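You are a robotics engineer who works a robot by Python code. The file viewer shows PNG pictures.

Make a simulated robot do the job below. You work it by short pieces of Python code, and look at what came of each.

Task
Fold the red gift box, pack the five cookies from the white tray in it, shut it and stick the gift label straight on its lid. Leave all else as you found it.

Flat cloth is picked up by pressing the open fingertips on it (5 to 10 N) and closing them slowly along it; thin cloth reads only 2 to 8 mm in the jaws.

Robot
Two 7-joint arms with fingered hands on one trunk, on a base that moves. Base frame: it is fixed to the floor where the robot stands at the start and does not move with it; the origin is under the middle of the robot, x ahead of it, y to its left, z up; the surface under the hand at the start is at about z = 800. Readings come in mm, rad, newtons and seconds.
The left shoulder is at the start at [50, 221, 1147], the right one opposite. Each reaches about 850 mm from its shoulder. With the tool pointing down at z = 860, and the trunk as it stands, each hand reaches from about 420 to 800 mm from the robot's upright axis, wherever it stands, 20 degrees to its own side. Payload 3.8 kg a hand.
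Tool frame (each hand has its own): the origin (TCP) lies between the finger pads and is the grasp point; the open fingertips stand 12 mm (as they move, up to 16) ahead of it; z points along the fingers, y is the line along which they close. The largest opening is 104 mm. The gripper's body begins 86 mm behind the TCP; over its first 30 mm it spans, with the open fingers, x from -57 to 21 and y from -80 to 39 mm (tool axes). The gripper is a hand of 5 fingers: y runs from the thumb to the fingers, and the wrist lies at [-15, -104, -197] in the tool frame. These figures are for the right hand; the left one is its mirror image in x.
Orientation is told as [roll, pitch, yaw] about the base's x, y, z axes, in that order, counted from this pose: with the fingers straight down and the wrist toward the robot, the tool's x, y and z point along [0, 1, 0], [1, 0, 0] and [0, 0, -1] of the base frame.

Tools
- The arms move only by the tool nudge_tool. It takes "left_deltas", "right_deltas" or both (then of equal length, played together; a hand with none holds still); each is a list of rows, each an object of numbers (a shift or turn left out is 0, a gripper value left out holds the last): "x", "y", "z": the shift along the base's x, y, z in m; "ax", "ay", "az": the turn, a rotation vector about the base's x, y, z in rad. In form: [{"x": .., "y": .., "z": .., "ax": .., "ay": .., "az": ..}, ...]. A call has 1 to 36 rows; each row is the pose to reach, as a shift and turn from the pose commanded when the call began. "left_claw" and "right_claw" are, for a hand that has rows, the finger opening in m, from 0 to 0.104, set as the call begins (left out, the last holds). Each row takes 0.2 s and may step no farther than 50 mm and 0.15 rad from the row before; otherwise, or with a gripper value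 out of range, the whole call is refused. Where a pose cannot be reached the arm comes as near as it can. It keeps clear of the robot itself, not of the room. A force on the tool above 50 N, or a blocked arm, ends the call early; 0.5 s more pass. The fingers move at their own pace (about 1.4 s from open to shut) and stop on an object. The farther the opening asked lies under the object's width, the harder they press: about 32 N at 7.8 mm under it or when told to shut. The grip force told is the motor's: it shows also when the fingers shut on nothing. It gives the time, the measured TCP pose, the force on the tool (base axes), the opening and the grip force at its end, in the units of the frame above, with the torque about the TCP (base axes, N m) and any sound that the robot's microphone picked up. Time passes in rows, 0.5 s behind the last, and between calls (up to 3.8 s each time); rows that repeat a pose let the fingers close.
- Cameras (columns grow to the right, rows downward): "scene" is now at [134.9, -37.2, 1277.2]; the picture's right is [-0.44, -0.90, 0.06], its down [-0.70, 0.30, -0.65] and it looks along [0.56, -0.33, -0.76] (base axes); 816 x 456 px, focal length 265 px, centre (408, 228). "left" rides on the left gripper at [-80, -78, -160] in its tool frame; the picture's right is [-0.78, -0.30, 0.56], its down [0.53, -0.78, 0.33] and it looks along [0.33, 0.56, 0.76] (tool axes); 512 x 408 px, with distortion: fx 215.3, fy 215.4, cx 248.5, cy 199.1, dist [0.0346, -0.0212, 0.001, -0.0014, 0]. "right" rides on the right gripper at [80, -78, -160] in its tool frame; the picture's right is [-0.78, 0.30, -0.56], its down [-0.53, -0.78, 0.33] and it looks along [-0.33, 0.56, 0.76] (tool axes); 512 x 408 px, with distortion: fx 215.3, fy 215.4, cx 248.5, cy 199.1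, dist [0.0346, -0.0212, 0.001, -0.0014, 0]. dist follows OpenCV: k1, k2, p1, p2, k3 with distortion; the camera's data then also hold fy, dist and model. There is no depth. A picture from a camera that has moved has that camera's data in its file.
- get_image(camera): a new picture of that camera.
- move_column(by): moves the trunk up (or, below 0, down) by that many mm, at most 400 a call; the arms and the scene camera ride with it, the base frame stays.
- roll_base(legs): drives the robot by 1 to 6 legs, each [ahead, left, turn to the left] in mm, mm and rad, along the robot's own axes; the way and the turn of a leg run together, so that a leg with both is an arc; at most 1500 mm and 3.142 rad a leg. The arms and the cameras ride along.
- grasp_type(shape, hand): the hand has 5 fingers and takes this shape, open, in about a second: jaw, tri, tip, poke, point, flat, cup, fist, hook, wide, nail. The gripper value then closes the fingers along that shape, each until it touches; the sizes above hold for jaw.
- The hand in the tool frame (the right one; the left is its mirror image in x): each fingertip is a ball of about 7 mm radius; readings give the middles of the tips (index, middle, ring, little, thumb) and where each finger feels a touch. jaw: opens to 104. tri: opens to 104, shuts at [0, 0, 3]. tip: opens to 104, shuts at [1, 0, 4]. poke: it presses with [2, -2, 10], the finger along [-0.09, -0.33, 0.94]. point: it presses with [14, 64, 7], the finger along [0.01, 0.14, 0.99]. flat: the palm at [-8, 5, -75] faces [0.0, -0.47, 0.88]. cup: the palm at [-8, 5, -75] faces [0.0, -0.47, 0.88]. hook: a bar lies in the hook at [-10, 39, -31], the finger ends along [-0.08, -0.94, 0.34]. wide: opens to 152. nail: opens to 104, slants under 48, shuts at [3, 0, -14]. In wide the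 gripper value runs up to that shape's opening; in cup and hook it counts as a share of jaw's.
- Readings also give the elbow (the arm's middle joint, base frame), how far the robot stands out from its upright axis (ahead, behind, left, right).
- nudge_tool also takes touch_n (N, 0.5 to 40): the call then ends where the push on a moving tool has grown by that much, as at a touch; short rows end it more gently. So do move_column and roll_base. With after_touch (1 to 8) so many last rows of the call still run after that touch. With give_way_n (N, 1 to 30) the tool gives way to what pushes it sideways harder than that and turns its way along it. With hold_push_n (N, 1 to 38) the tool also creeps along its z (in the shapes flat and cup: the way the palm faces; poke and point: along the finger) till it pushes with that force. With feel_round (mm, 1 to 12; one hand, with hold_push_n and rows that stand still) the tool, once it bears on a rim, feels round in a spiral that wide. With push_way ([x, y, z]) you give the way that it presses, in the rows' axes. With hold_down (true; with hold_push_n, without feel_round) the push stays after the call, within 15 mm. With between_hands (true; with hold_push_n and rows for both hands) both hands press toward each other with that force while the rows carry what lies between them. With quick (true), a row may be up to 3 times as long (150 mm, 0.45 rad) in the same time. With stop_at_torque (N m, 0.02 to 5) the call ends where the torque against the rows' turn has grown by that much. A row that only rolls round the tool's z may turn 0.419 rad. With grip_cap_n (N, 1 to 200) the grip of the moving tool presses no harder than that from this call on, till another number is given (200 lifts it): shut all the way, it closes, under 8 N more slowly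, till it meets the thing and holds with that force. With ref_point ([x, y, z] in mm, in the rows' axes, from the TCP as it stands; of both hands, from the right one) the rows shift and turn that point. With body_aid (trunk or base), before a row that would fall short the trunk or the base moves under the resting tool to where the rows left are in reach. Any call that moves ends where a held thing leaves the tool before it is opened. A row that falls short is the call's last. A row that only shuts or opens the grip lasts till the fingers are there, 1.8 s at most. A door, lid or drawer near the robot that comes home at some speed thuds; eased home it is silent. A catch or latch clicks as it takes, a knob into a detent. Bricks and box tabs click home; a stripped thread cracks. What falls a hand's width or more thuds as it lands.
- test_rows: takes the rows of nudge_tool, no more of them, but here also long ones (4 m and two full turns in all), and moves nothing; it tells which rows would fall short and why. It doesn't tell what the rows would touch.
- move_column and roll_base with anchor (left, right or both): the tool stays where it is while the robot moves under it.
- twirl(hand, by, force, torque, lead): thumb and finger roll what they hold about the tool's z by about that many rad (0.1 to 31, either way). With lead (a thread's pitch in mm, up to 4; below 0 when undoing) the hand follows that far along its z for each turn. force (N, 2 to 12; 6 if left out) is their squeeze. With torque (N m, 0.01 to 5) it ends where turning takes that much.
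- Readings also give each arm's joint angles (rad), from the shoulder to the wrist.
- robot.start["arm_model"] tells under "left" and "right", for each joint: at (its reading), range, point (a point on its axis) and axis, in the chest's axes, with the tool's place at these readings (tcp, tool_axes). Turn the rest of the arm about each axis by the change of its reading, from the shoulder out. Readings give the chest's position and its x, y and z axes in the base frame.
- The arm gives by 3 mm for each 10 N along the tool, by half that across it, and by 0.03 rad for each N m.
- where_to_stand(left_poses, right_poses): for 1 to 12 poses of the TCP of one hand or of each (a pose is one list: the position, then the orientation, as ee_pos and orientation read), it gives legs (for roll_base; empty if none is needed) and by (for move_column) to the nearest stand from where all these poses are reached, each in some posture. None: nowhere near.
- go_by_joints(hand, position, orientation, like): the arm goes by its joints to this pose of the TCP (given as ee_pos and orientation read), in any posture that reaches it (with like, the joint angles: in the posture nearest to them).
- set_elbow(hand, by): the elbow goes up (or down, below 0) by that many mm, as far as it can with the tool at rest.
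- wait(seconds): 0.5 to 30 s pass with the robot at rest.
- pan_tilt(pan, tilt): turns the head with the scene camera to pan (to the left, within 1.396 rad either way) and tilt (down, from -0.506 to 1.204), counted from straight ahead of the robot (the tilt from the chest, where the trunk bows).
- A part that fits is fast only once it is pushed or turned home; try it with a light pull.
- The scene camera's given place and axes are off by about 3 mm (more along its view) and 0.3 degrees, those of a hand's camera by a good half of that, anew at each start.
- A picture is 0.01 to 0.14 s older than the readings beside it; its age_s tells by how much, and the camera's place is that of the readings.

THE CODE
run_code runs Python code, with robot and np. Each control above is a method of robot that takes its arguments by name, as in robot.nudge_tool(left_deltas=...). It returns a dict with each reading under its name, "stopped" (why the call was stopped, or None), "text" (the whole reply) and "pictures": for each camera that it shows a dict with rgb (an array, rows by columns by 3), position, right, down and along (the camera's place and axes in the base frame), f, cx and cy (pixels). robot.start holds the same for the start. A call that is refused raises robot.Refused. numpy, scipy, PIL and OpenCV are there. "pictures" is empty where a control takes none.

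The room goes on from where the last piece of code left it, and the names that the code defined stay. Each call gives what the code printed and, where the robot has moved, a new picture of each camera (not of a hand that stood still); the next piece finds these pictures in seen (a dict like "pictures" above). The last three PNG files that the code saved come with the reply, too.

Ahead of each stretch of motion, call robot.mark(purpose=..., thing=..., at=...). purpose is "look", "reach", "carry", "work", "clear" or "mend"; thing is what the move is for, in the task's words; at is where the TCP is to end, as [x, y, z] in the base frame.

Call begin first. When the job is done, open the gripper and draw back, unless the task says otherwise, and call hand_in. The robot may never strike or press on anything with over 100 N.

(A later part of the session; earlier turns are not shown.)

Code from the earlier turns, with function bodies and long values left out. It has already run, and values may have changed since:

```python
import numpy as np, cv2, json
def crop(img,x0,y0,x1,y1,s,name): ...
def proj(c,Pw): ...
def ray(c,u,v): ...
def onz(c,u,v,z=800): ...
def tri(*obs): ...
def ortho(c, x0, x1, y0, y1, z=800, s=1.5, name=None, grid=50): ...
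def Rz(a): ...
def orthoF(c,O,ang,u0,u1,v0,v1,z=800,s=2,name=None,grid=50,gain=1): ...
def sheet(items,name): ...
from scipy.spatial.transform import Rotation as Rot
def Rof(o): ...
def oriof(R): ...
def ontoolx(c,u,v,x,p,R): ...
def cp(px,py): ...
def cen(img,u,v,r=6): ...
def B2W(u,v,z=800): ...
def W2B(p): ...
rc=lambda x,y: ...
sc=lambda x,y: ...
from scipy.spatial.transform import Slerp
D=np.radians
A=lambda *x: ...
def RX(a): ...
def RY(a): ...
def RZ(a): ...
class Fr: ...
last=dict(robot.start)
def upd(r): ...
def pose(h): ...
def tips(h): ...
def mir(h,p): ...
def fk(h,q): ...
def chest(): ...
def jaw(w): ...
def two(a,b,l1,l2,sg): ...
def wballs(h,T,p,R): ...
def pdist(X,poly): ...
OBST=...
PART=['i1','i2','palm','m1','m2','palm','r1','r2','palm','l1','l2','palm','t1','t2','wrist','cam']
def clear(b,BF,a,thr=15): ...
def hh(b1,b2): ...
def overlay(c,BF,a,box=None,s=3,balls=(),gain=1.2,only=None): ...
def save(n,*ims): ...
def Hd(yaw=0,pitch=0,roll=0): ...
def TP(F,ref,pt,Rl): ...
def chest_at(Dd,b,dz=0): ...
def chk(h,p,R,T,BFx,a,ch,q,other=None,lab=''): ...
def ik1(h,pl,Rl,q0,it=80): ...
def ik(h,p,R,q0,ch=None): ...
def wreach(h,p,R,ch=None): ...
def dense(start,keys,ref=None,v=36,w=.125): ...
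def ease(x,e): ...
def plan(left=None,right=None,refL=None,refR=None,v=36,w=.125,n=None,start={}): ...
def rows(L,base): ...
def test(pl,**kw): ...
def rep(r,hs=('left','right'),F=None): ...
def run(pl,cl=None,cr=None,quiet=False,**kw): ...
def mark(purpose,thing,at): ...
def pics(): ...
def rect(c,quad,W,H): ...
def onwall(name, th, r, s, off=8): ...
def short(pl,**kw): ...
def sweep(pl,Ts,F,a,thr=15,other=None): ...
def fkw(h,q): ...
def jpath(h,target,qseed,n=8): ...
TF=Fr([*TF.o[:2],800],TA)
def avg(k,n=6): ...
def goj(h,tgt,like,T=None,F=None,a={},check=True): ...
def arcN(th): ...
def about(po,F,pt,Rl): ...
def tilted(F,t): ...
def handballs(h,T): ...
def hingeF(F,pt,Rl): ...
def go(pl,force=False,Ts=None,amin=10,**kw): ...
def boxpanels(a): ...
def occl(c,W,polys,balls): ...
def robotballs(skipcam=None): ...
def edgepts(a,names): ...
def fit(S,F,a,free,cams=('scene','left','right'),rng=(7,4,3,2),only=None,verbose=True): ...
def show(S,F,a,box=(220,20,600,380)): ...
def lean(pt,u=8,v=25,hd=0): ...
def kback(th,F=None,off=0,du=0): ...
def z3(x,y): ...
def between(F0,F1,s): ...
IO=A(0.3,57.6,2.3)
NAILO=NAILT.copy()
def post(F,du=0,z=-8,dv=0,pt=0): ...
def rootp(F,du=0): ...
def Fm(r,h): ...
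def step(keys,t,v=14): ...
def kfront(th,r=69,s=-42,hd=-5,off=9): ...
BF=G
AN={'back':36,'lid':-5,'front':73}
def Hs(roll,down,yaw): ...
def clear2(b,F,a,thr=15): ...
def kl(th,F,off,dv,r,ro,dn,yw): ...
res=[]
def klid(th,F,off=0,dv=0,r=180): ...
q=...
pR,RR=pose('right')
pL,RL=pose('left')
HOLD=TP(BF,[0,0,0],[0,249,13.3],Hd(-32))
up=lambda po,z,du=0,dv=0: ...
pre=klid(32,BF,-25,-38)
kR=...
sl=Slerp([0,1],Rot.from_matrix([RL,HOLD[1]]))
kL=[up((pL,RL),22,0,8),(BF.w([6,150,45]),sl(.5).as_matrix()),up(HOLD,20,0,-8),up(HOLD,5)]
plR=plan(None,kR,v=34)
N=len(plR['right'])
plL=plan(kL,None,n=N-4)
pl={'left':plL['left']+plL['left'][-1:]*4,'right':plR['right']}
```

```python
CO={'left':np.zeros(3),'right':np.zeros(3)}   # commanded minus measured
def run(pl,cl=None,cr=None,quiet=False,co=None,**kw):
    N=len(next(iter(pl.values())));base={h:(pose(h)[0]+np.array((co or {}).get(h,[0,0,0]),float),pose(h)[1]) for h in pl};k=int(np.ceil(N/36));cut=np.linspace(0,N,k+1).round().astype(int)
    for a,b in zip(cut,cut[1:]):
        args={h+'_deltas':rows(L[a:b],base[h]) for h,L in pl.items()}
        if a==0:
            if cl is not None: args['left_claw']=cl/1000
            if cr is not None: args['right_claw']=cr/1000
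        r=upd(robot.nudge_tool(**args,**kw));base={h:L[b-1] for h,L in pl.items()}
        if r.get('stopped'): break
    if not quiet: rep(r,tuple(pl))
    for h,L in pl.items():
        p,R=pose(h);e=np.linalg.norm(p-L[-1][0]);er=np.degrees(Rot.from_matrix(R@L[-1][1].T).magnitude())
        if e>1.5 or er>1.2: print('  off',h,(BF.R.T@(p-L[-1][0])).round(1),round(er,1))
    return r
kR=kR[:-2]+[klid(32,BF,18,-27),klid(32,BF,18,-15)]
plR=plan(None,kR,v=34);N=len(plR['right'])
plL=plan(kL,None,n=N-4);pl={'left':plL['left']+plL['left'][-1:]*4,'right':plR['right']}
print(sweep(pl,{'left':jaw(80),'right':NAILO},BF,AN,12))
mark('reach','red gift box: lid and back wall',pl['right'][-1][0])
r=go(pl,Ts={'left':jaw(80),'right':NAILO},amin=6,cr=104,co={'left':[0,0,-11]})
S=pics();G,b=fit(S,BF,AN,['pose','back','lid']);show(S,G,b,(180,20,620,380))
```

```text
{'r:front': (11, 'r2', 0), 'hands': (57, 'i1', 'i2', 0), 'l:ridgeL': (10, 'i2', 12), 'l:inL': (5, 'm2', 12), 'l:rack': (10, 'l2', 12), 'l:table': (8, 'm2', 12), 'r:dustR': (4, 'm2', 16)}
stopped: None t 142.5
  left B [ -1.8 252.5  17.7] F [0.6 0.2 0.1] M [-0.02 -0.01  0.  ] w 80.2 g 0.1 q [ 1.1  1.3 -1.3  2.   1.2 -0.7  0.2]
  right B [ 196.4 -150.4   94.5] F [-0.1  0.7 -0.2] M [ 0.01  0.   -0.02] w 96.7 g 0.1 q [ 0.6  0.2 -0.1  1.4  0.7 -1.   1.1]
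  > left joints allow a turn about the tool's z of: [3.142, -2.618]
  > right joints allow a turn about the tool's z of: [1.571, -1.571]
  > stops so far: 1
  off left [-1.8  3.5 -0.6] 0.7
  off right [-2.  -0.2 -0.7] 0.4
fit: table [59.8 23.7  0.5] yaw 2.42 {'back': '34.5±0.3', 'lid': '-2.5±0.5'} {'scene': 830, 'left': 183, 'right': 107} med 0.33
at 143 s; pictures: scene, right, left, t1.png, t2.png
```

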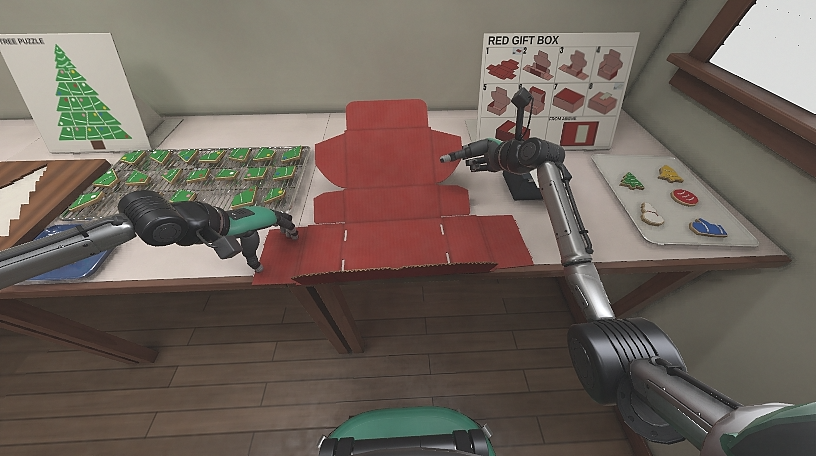

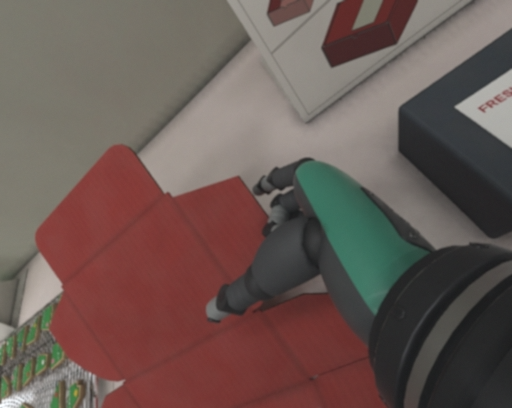

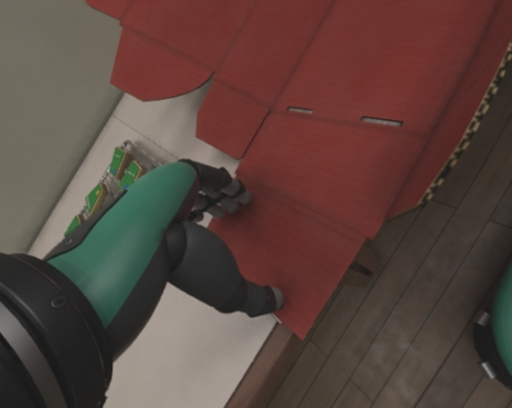

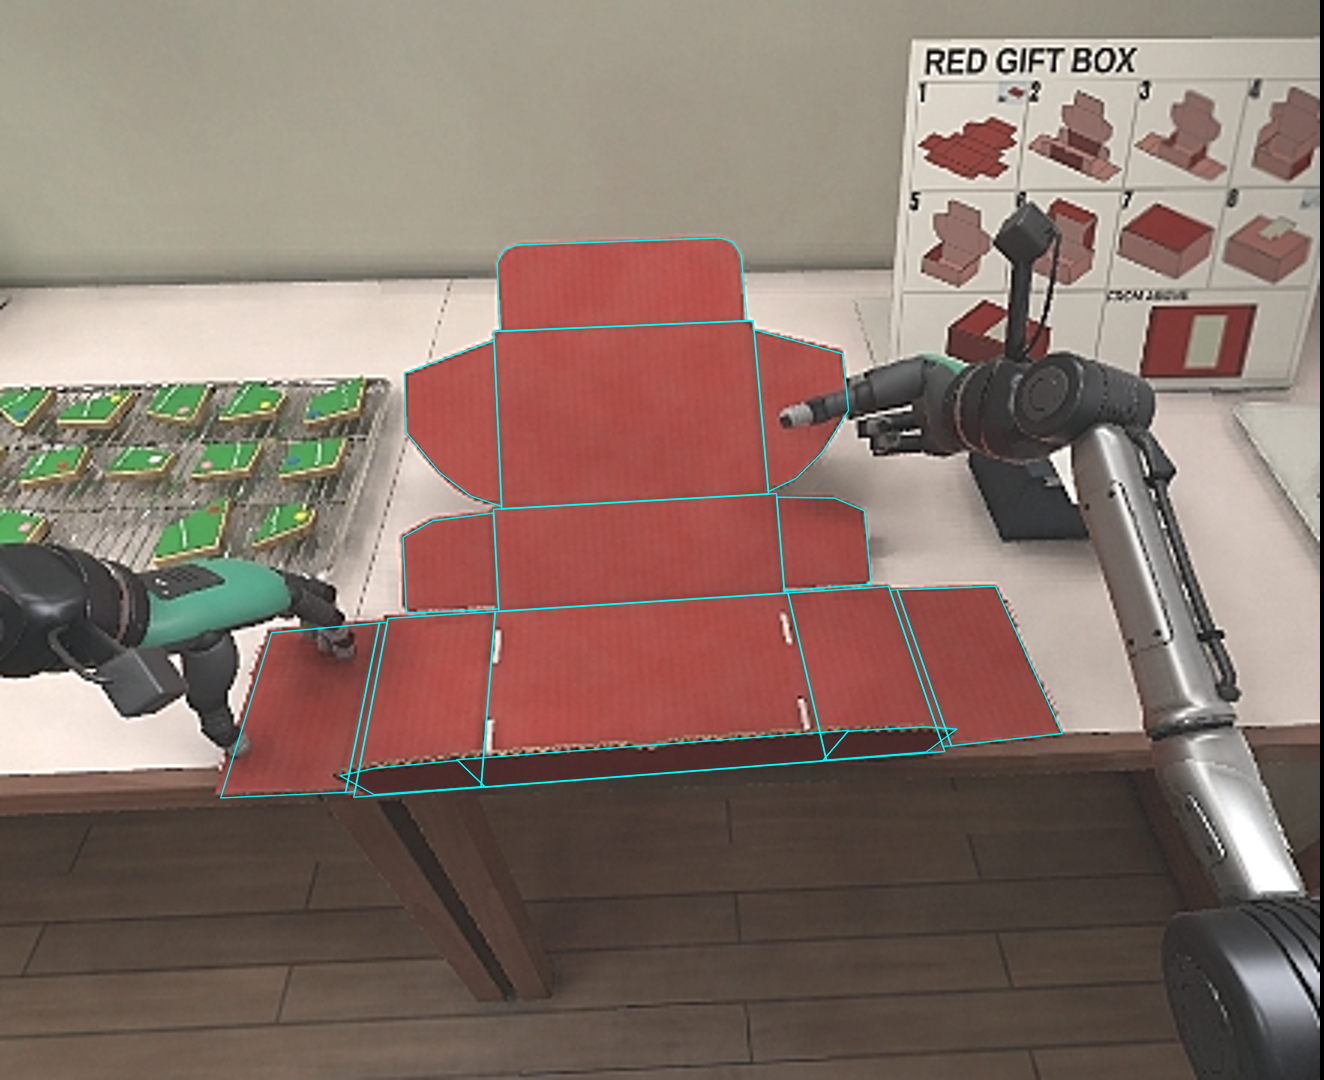

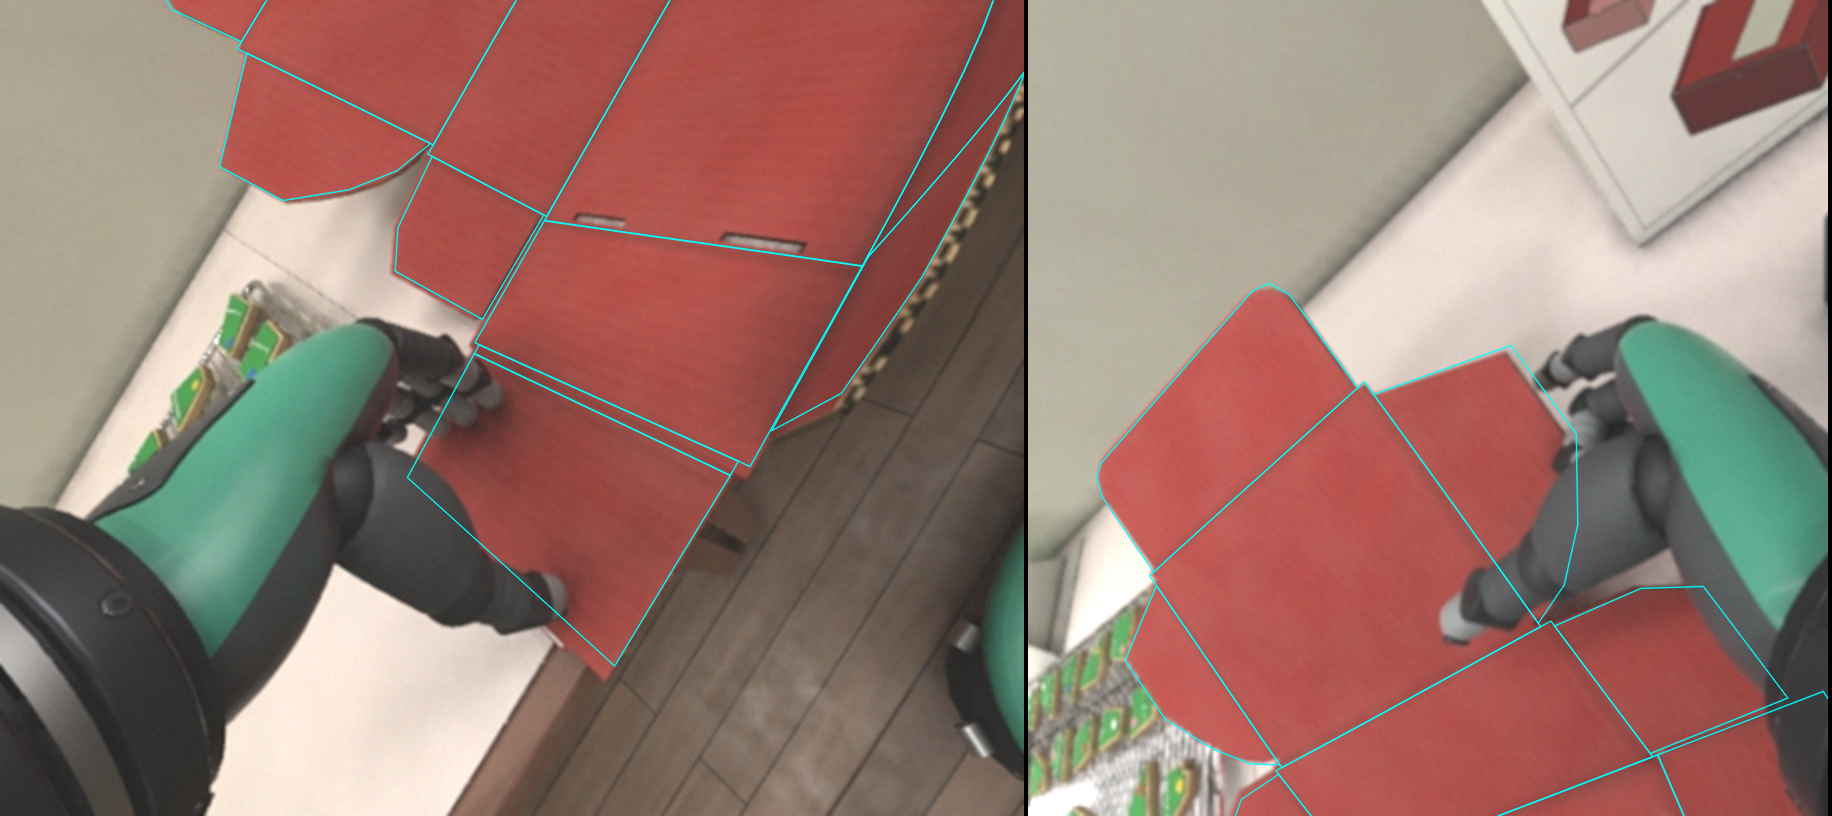

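```python
print(tips('right'),tips('left'))
pR,RR=pose('right');print('R tips',BF.l(pR+tips('right')@RR.T).round(1))
pL,RL=pose('left');print('L tips TF',TF.l(pL+tips('left')@RL.T).round(1),BF.l(pL+tips('left')@RL.T).round(1))
Sa={k:avg(k,4) for k in('scene','right')}
save('t1.png',overlay(Sa['right'],G,None,(190,130,350,290),6,gain=1.4),overlay(Sa['scene'],G,None,(420,110,500,190),12,gain=1.2))
print(G.l(G.w(boxpanels(b)['dustR'])).round(1))
```

```text
[[ -0.6  57.7   2.6]
 [ -8.9  -4.1 -47. ]
 [-24.6  -7.6 -54.4]
 [-36.   -8.4 -62. ]
 [  0.9 -60.5   1.6]] [[ -6.1  46.8   3.8]
 [ 11.   46.7   3.3]
 [ 27.3  48.6   0. ]
 [ 41.8  47.4 -14.7]
 [  0.2 -47.3   3.8]]
R tips [[ 242.4 -176.8   71.7]
 [ 172.2 -189.9  107.1]
 [ 158.9 -197.3   98.1]
 [ 149.8 -205.4   91.8]
 [ 149.8 -118.9  117. ]]
L tips TF [[ 85.9 247.3  14. ]
 [ 94.4 262.2  14.4]
 [104.2 275.3  17.6]
 [110.6 288.5  32.2]
 [  7.6 300.   14.9]] [[ 34.4 222.3  13.5]
 [ 43.5 236.8  13.9]
 [ 53.8 249.6  17.1]
 [ 60.7 262.5  31.7]
 [-41.8 277.9  14.4]]
[[ 147.3 -108.3   48.8]
 [ 266.8 -108.3  123.6]
 [ 245.6 -181.8  110.3]
 [ 203.2 -181.8   83.8]
 [ 173.6 -156.3   65.2]
 [ 155.8 -132.3   54.1]]
at 145 s; pictures: t1.png
```

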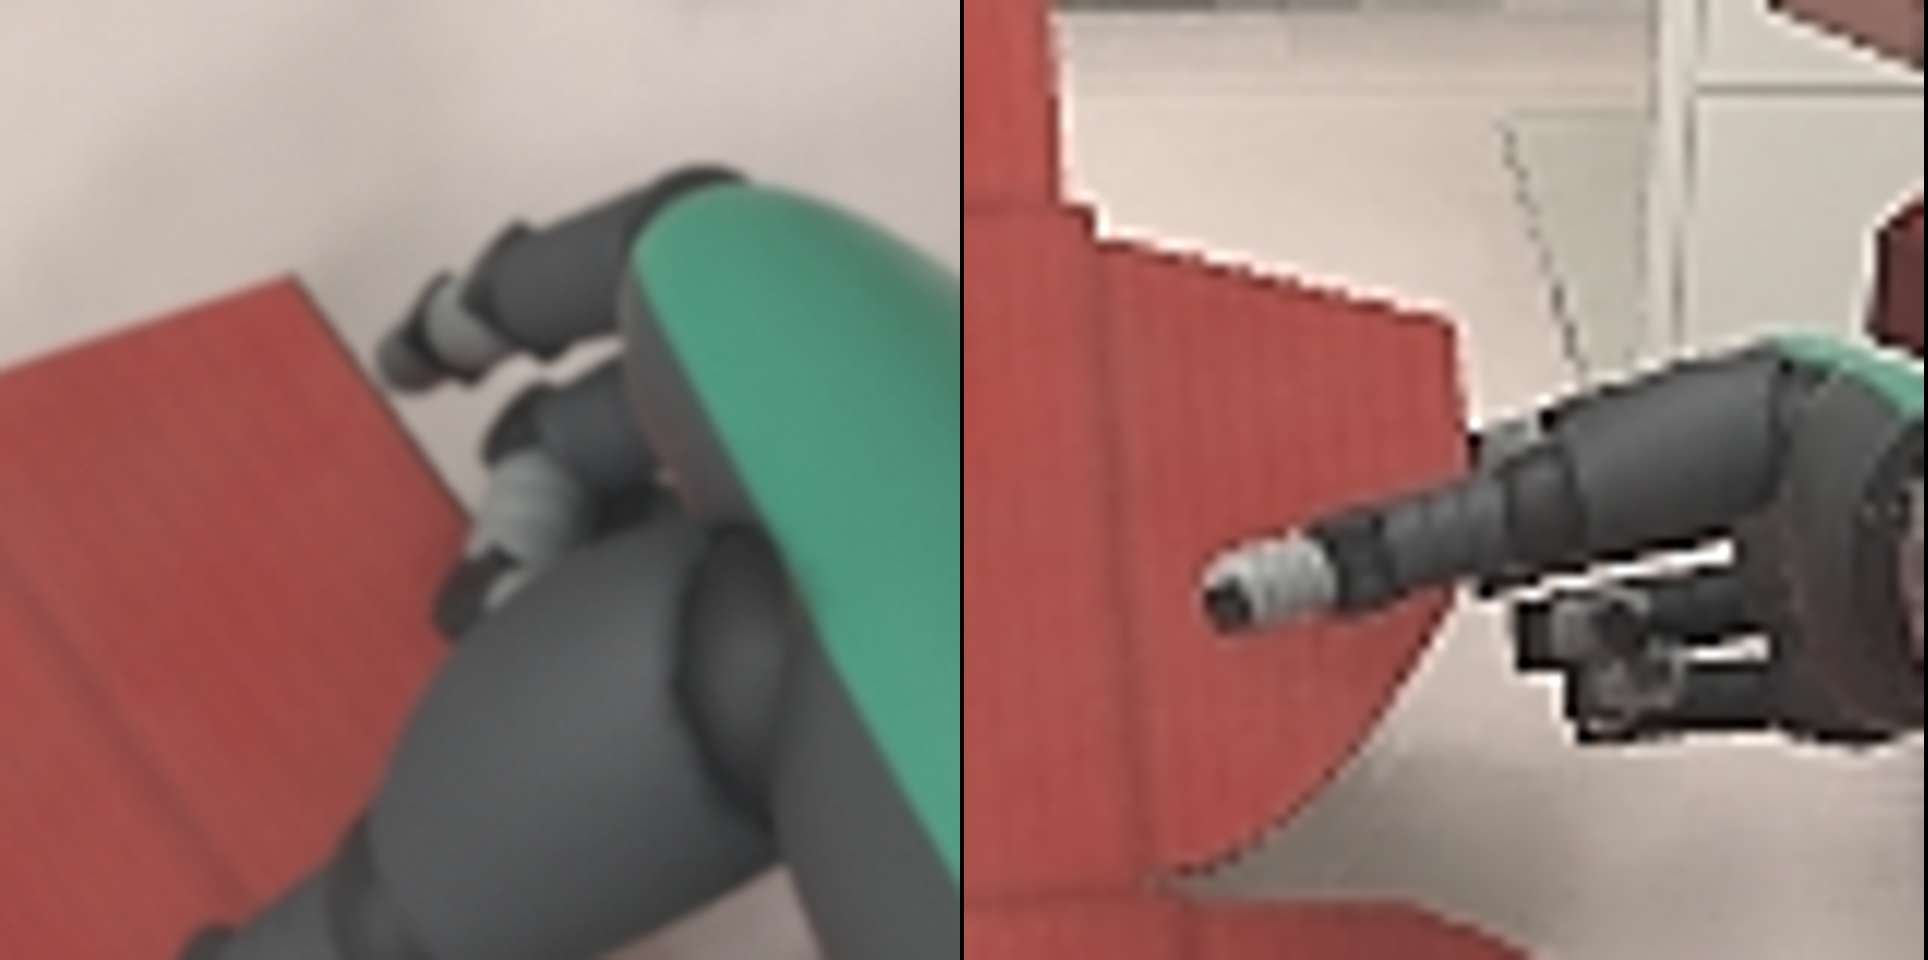

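```python
p,e=tri((Sa['right'],238.3,175.3),(Sa['scene'],460.4,136.2));print(G.l(p).round(1),np.round(e,1))
print('index proj',proj(Sa['right'],pR+RR@tips('right')[0]),'seen',190+412/6,130+355/6)
BF=G;AN.update(back=34.5,lid=-2.5)
tgt=(pL+BF.R@A(7,-5,-3),RL)
print(clear2(wballs('left',mir('left',tips('left')),*tgt),BF,dict(AN,back=130,lid=5),20))
mark('work','red gift box: hold the blank down',tgt[0])
pl={'left':[(pL+BF.R@A(4,-3,0),RL),tgt]+[tgt]*6}
r=run(pl,hold_push_n=32,hold_down=True,push_way=[0,0,-1])
pL,RL=pose('left');print('L tips TF',TF.l(pL+tips('left')@RL.T).round(1))
```

```text
[ 239.7 -180.2  116.4] [0.5 0.5]
index proj [260.21772271 191.46055781] seen 258.6666666666667 189.16666666666666
{'backL:i1': 18, 'backL:i2': 18, 'sideL:i2': 10, 'ridgeL:i2': 5, 'ridgeL:m2': 18, 'inL:i2': 1, 'inL:m2': 1, 'inL:r2': 5, 'inL:l2': 19, 'inL:t2': 1, 'rack:l2': 3, 'table:i2': 4}
stopped: None t 146.9
  left B [  6.6 247.2  13.5] F [-7.7  5.5 32.2] M [ 0.12 -0.08  0.1 ] w 78.0 g 0.0 q [ 1.1  1.3 -1.3  2.   1.1 -0.7  0.3]
  > left_mean force: [-3.62, 5.52, 29.87]
  > left_still pressing with: 32
  > left_touch: [-, [9.5, 42.3, 11.0], -, -, [-3.2, -56.0, 10.7]]
  > right_mean force: [-0.02, 0.3, -0.16]
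  > left joints allow a turn about the tool's z of: [3.142, -2.618]
  > stops so far: 1
L tips TF [[ 94.7 242.1  10.3]
 [ 99.1 259.1  11.1]
 [111.7 270.3  14.3]
 [117.9 283.5  29. ]
 [ 12.4 295.7  10.6]]
at 147 s; pictures: scene, left
```

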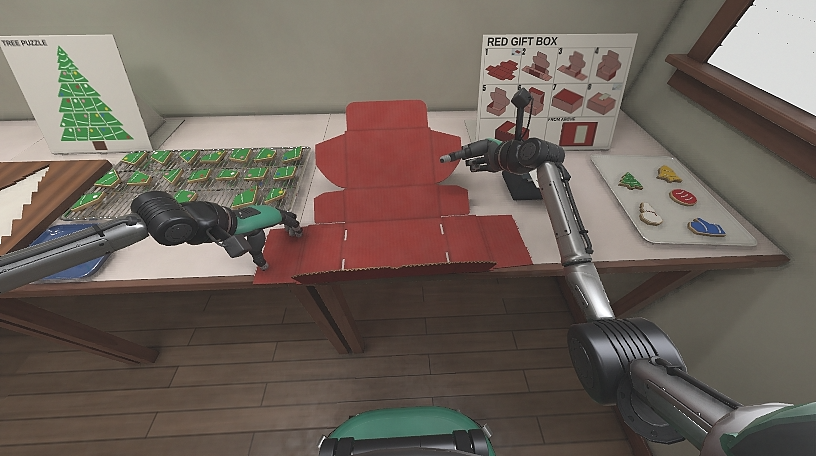

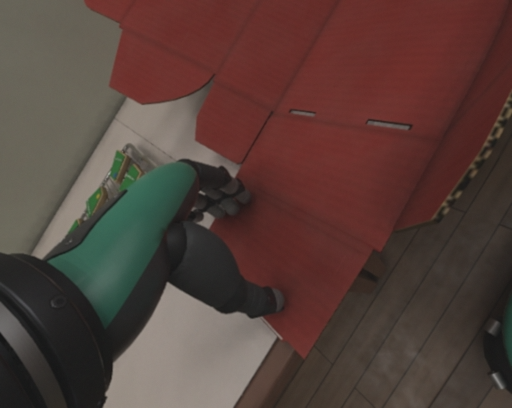

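```python
keys=[klid(32,BF,8,-6),klid(36,BF,8,1),klid(45,BF,6,3)]+[klid(t,BF,np.interp(t,[45,120],[6,0]),3) for t in (55,65,75,85,95,105,115)]
pl=plan(None,keys,refR=IO,v=19)
print(short(pl))
mark('work','red gift box: fold the back wall',pl['right'][-1][0])
r=go(pl,Ts={'right':NAILO},amin=8)
print(last['left_ft_force'],last['left_moment'])
S=pics();G,b=fit(S,BF,dict(AN,back=103,lid=8),['pose','back','lid','dustR'],rng=(12,7,4,2));show(S,G,b,(180,0,620,380))
```

```text
N=17 every row is in reach
stopped: None t 153.9
  right B [ -42.9 -160.4  152.8] F [ 2.3 -0.7  1.2] M [-0.01  0.01 -0.04] w 96.2 g 0.1 q [-0.   0.2  0.3  2.   1.6 -1.1  0.1]
  > left_still pressing with: 32
  > left_touch: [-, [9.3, 49.6, 11.9], -, -, [-3.6, -52.6, 10.5]]
  > right_touch: [[0.0, 44.4, 6.4], -, -, -, -]
  > right joints allow a turn about the tool's z of: [2.967, -2.793]
  > stops so far: 1
  off right [ 3.2 -0.5 -2.3] 0.3
[3.1, -1.5, 30.1] [0.06, -0.08, 0.06]
fit: table [59.5 25.8  0.5] yaw 2.15 {'back': '109.8±0.3', 'lid': '2.9±0.5', 'dustR': '12.4±0.7'} {'scene': 529, 'left': 81, 'right': 272} med 0.28
at 154 s; pictures: scene, right, left, t1.png, t2.png
```

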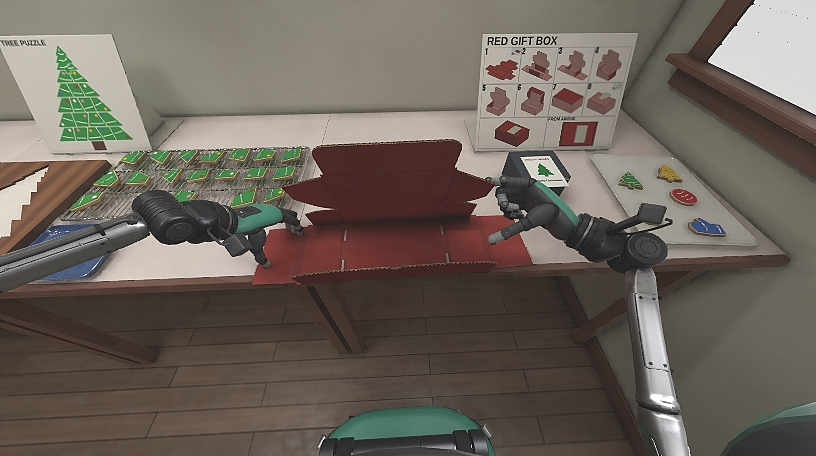

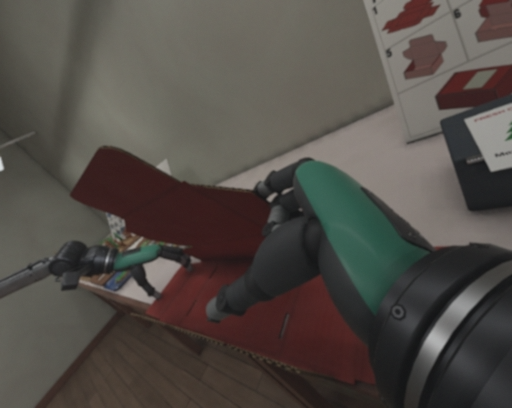

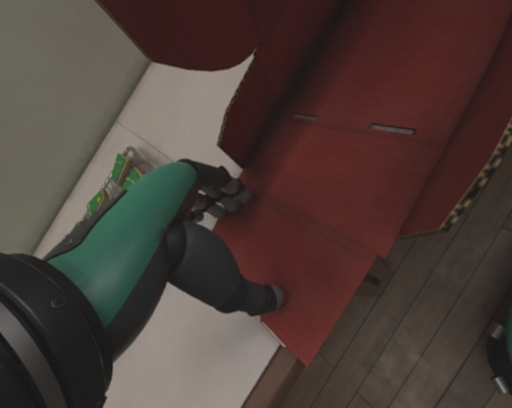

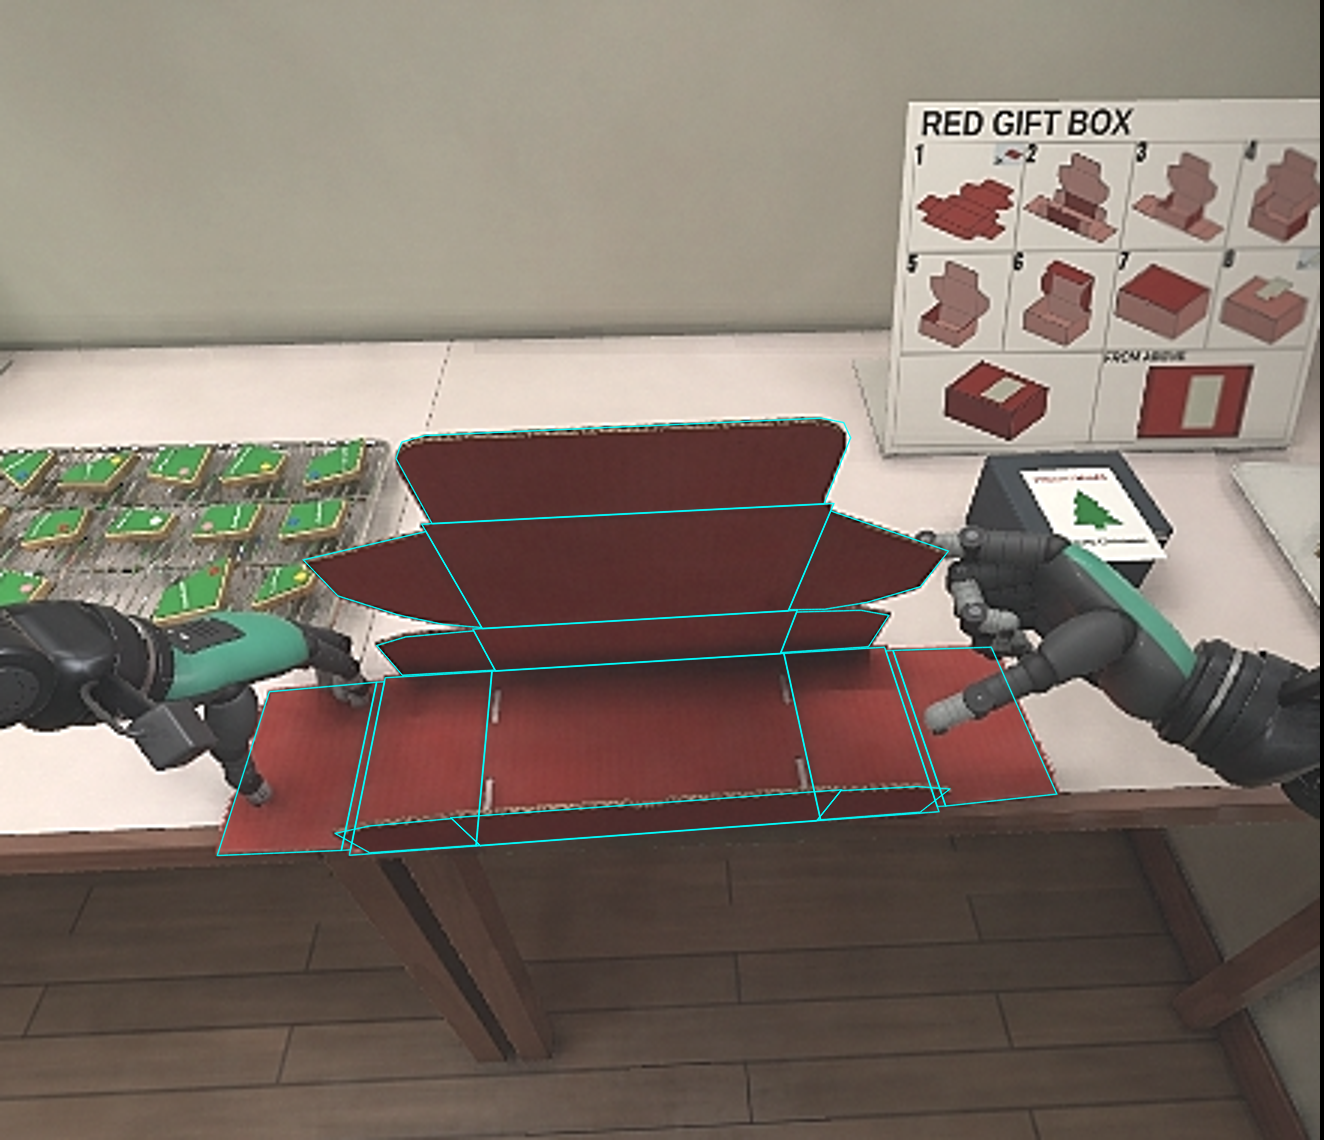

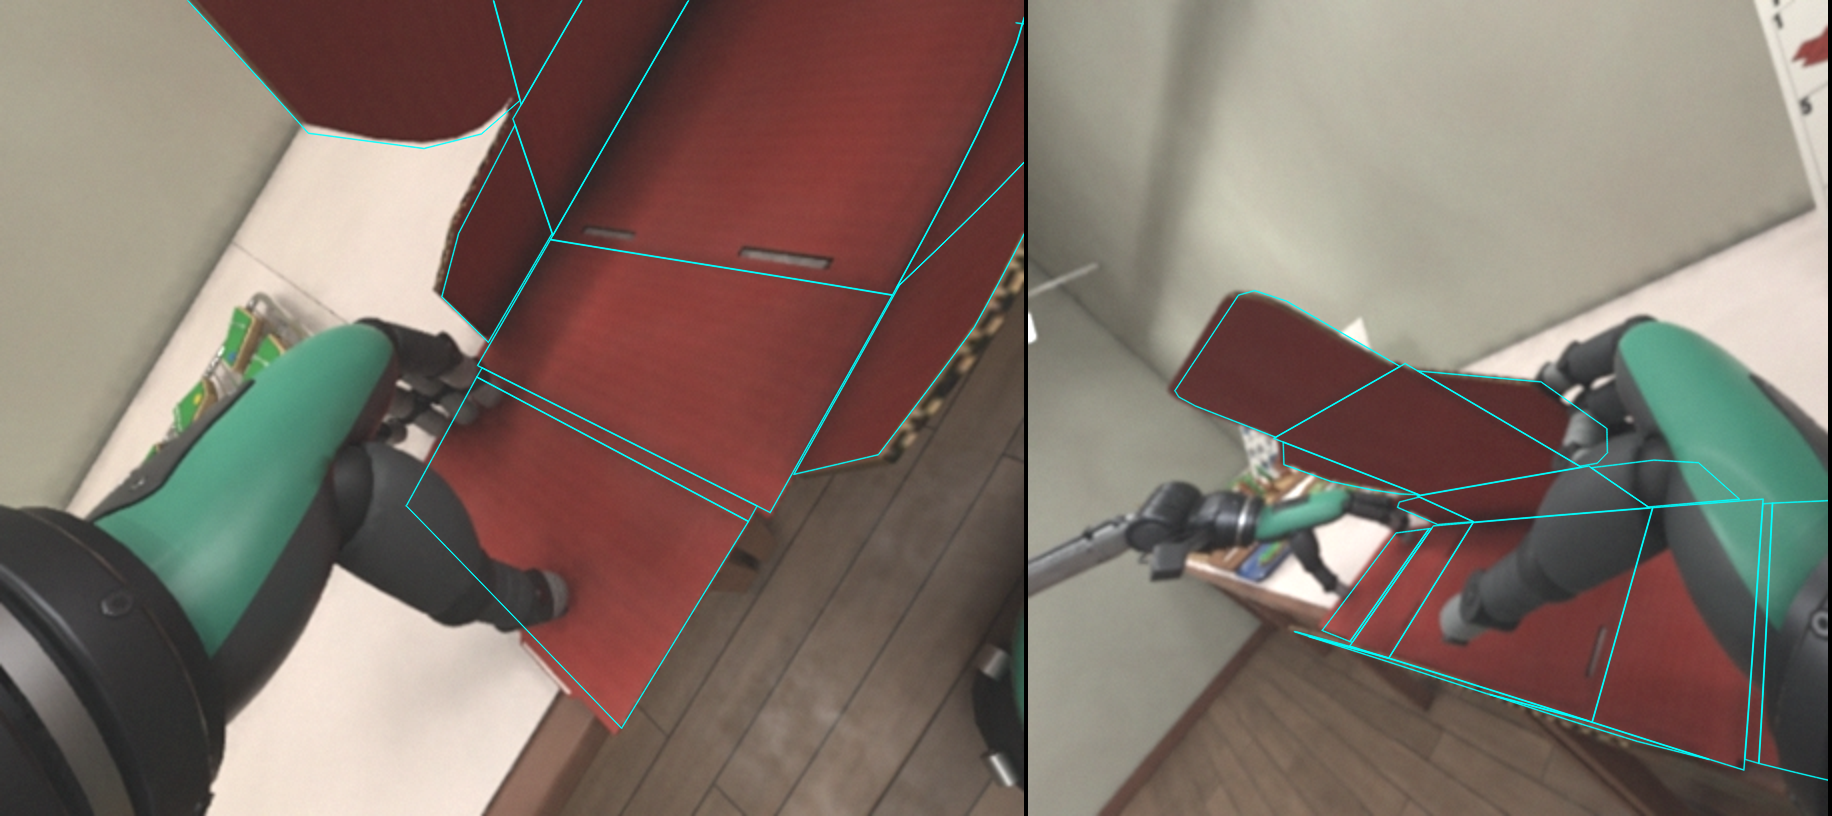

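```python
BF=G
keys=[klid(t,BF,0,5) for t in (122,130,138,145)]
pl=plan(None,keys,refR=IO,v=15)
print(short(pl),sweep(pl,{'right':NAILO},BF,dict(front=73),14))
mark('work','red gift box: fold the back wall',pl['right'][-1][0])
r=go(pl,Ts={'right':NAILO},amin=8,co={'right':BF.R@A(-2,0,1)})
print(last['left_ft_force'],last['left_moment'],tips('right')[0])
S=pics();G,b=fit(S,BF,dict(AN,back=139,lid=4,dustR=13),['pose','back','lid','dustR'],rng=(9,6,4,2));show(S,G,b,(180,60,620,380))
```

```text
N=8 every row is in reach {'hands': (347, 'l2', 'i2', 5), 'r:frontR': (5, 'r2', 7)}
stopped: None t 158.2
  right B [-111.4 -158.1   83.3] F [2.1 1.  1.6] M [-0.01 -0.02  0.02] w 91.1 g 0.1 q [-0.3  0.2  0.3  1.9  2.  -1.1 -0.6]
  > left_still pressing with: 32
  > left_touch: [-, [9.6, 45.7, 12.0], -, -, [-2.7, -53.1, 11.4]]
  > right_touch: [[-2.3, 44.5, 6.5], -, -, -, -]
  > right joints allow a turn about the tool's z of: [3.84, -2.618]
  > stops so far: 1
  off right [ 3.8  1.1 -0.6] 0.5
[0.5, -0.4, 31.9] [0.09, -0.05, 0.03] [ 1.3 49.7  4.8]
fit: table [60.8 26.1  0.5] yaw 2.34 {'back': '131.5±0.2', 'lid': '17.5±0.2', 'dustR': '20.3±0.6'} {'scene': 609, 'left': 18, 'right': 129} med 0.34
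at 158 s; pictures: scene, right, t1.png, t2.png
```

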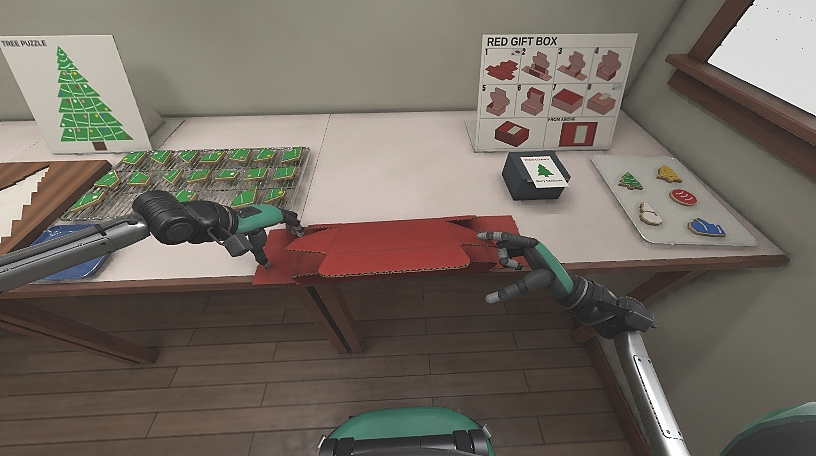

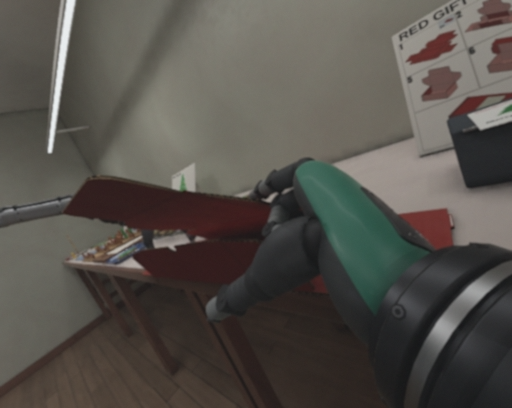

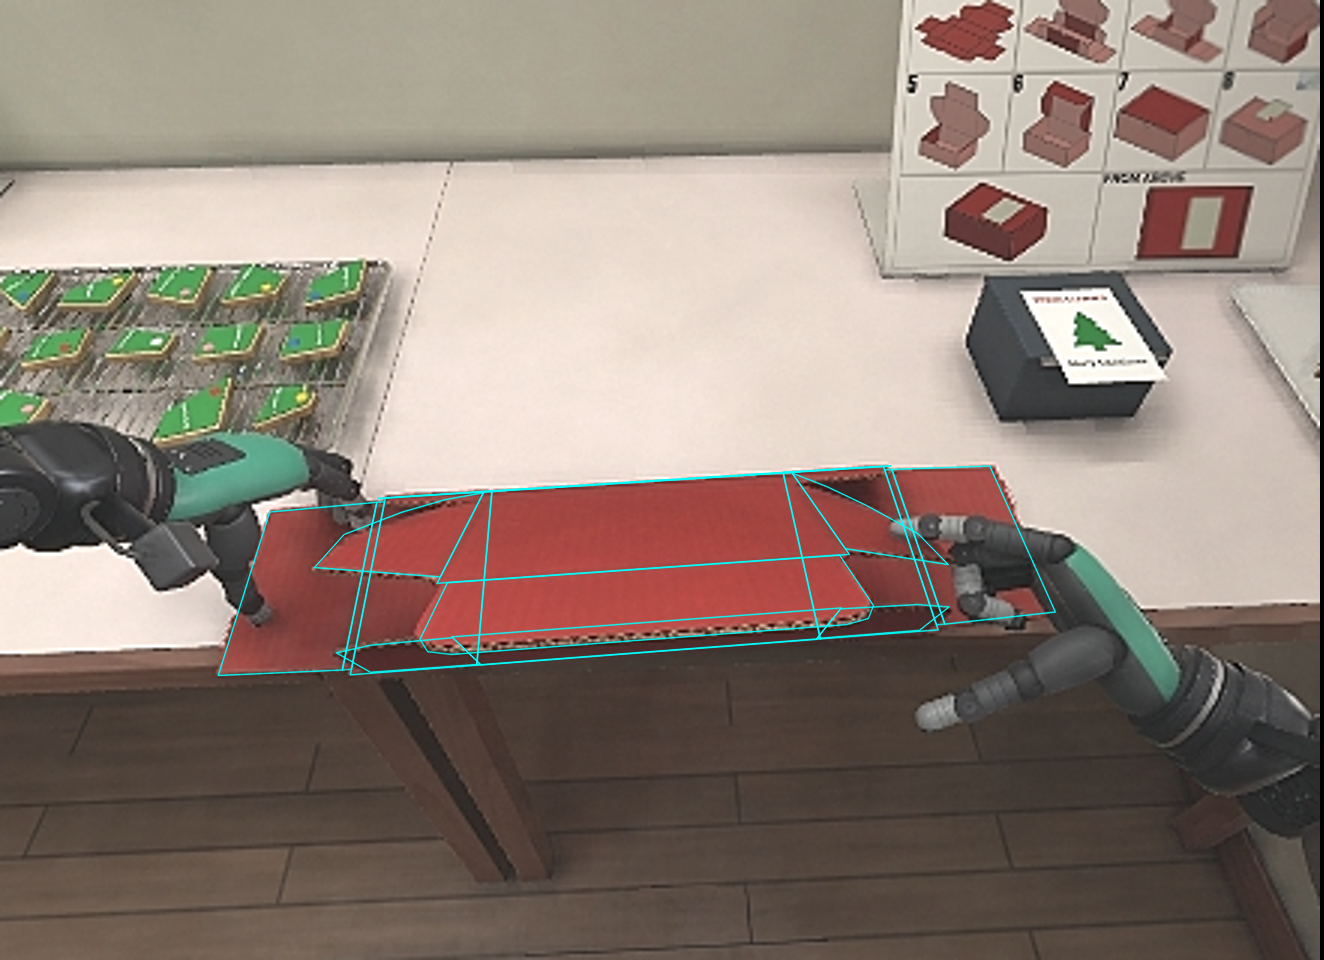

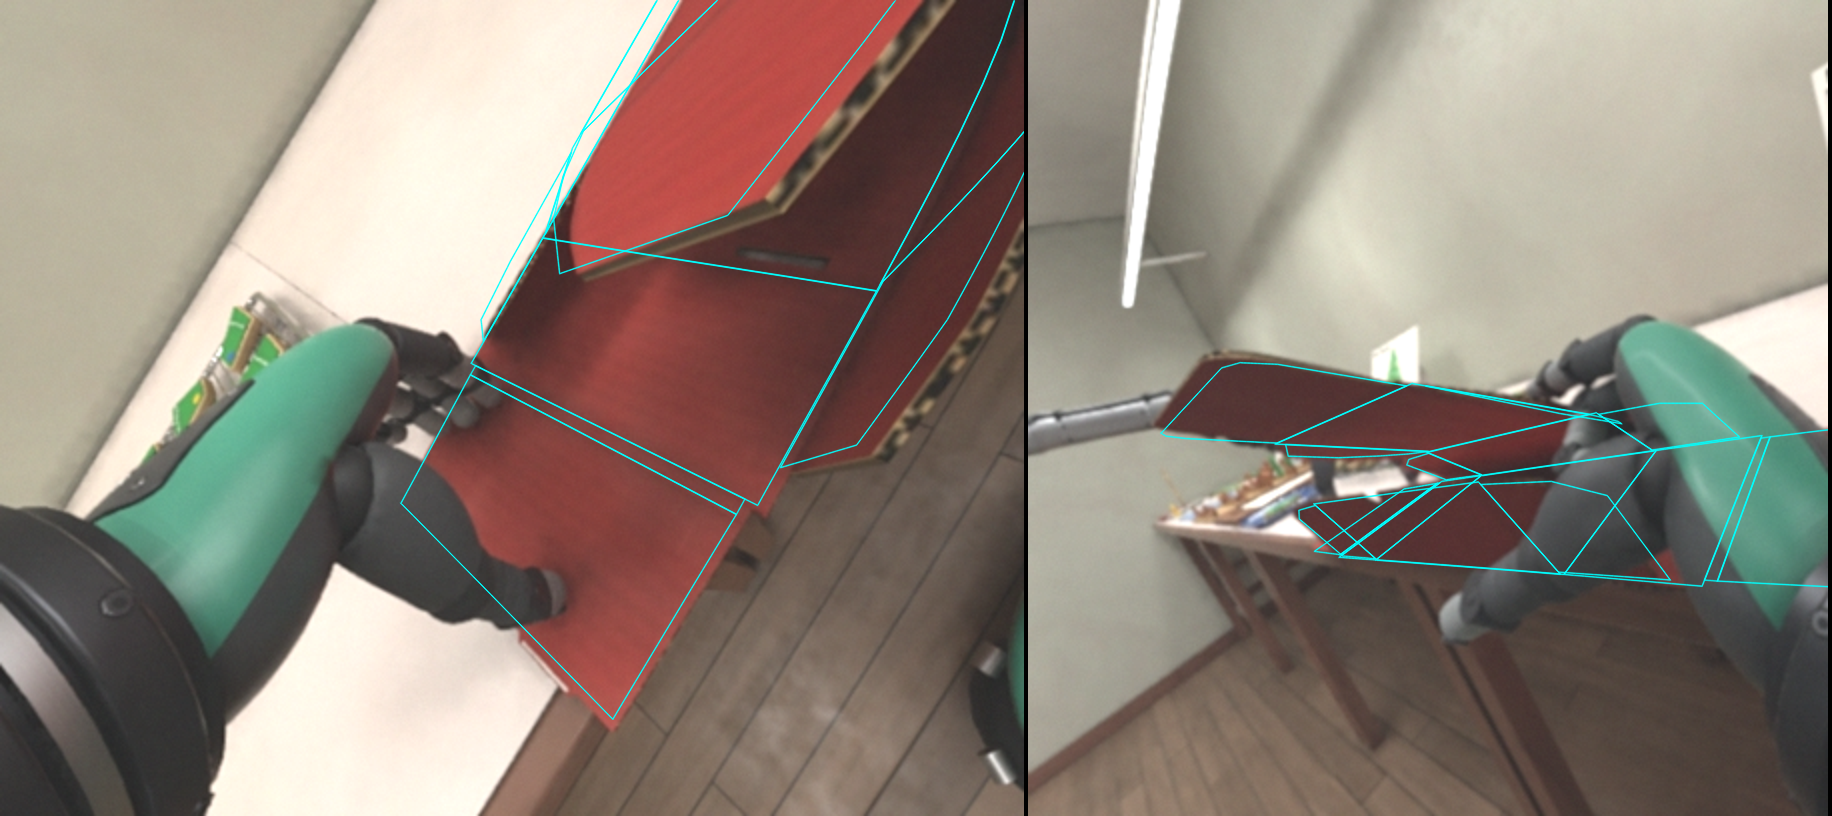

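```python
for bk,ld in [(140,10),(136,16),(140,16),(133,22)]:
    G2,b2=fit(S,BF,dict(AN,back=bk,lid=ld,dustR=18),['back','lid','dustR','tuck','dustL'],rng=(10,6,4,2))
G2,b2=fit(S,BF,dict(AN,back=138,lid=12,dustR=18),['back','lid','dustR','tuck','dustL'],rng=(10,6,4,2))
save('t1.png',overlay(S['left'],BF,b2,(200,0,512,260),4,gain=1.8),overlay(S['right'],BF,b2,(50,140,350,320),3,gain=1.8))
```

```text
fit: table [59.5 25.8  0.5] yaw 2.15 {'back': '130.6±0.1', 'lid': '18.3±0.3', 'dustR': '21.0±0.7', 'tuck': '5.6±0.7', 'dustL': '3.2±0.3'} {'scene': 445, 'left': 31, 'right': 123} med 0.39
fit: table [59.5 25.8  0.5] yaw 2.15 {'back': '130.6±0.1', 'lid': '18.3±0.2', 'dustR': '20.9±0.7', 'tuck': '5.5±0.7', 'dustL': '3.5±0.3'} {'scene': 446, 'left': 28, 'right': 127} med 0.4
fit: table [59.5 25.8  0.5] yaw 2.15 {'back': '130.6±0.1', 'lid': '36.1±0.3', 'dustR': '14.8±1.3', 'tuck': '-25.5±1.4', 'dustL': '-9.7±1.0'} {'scene': 374, 'left': 24, 'right': 99} med 0.51
fit: table [59.5 25.8  0.5] yaw 2.15 {'back': '130.6±0.1', 'lid': '36.0±0.3', 'dustR': '12.0±1.3', 'tuck': '-42.2±0.6', 'dustL': '-13.9±0.6'} {'scene': 467, 'left': 24, 'right': 90} med 0.33
fit: table [59.5 25.8  0.5] yaw 2.15 {'back': '130.6±0.1', 'lid': '18.1±0.3', 'dustR': '21.2±0.7', 'tuck': '6.2±0.8', 'dustL': '4.4±0.4'} {'scene': 440, 'left': 28, 'right': 124} med 0.48
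at 158 s; pictures: none, as the robot has not moved
```

```python
def onv(c,px,py,v,F=None):
    F=F or BF;o,d=ray(c,px,py);o=F.l(o);d=d@F.R;return o+d*(v-o[1])/d[1]
Sa={'left':avg('left',4)}
p1=onv(Sa['left'],387.5,102.5,108.3);p2=onv(Sa['left'],291,137.5,181.8);print(p1,p2)
for bk,ld in [(131,18),(135,15),(138,12),(140,10),(140,14),(138,18),(136,20)]:
    Pn=boxpanels(dict(back=bk,lid=ld));print(bk,ld,Pn['dustL'][1].round(1),Pn['dustL'][2].round(1),proj(Sa['left'],BF.w(Pn['backL'][2:5])).round(0).tolist())
save('t1.png',overlay(Sa['left'],BF,None,(200,30,440,230),4,gain=2.2),overlay(Sa['left'],BF,dict(AN,back=138,lid=14),(200,30,440,230),4,gain=2.2))
```

```text
[-43.04629088 108.3         27.5861616 ] [-41.89585513 181.8         98.61779923]
131 18 [-99.1 108.3 136.9] [-77.7 181.8 124. ] [[254.0, 129.0], [240.0, 158.0], [242.0, 169.0]]
135 15 [-104.6  108.3  130.8] [-82.9 181.8 118.3] [[260.0, 133.0], [245.0, 161.0], [242.0, 169.0]]
138 12 [-107.6  108.3  127.7] [-85.9 181.8 115.2] [[265.0, 135.0], [248.0, 163.0], [242.0, 169.0]]
140 10 [-109.4  108.3  125.5] [-87.8 181.8 113. ] [[267.0, 137.0], [250.0, 164.0], [242.0, 170.0]]
140 14 [-114.1  108.3  116.7] [-91.7 181.8 105.8] [[267.0, 137.0], [250.0, 164.0], [242.0, 170.0]]
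138 18 [-114.3  108.3  114.4] [-91.5 181.8 104.2] [[265.0, 135.0], [248.0, 163.0], [242.0, 169.0]]
136 20 [-112.4  108.3  116.5] [-89.5 181.8 106.3] [[262.0, 133.0], [246.0, 162.0], [242.0, 169.0]]
at 160 s; pictures: t1.png
```

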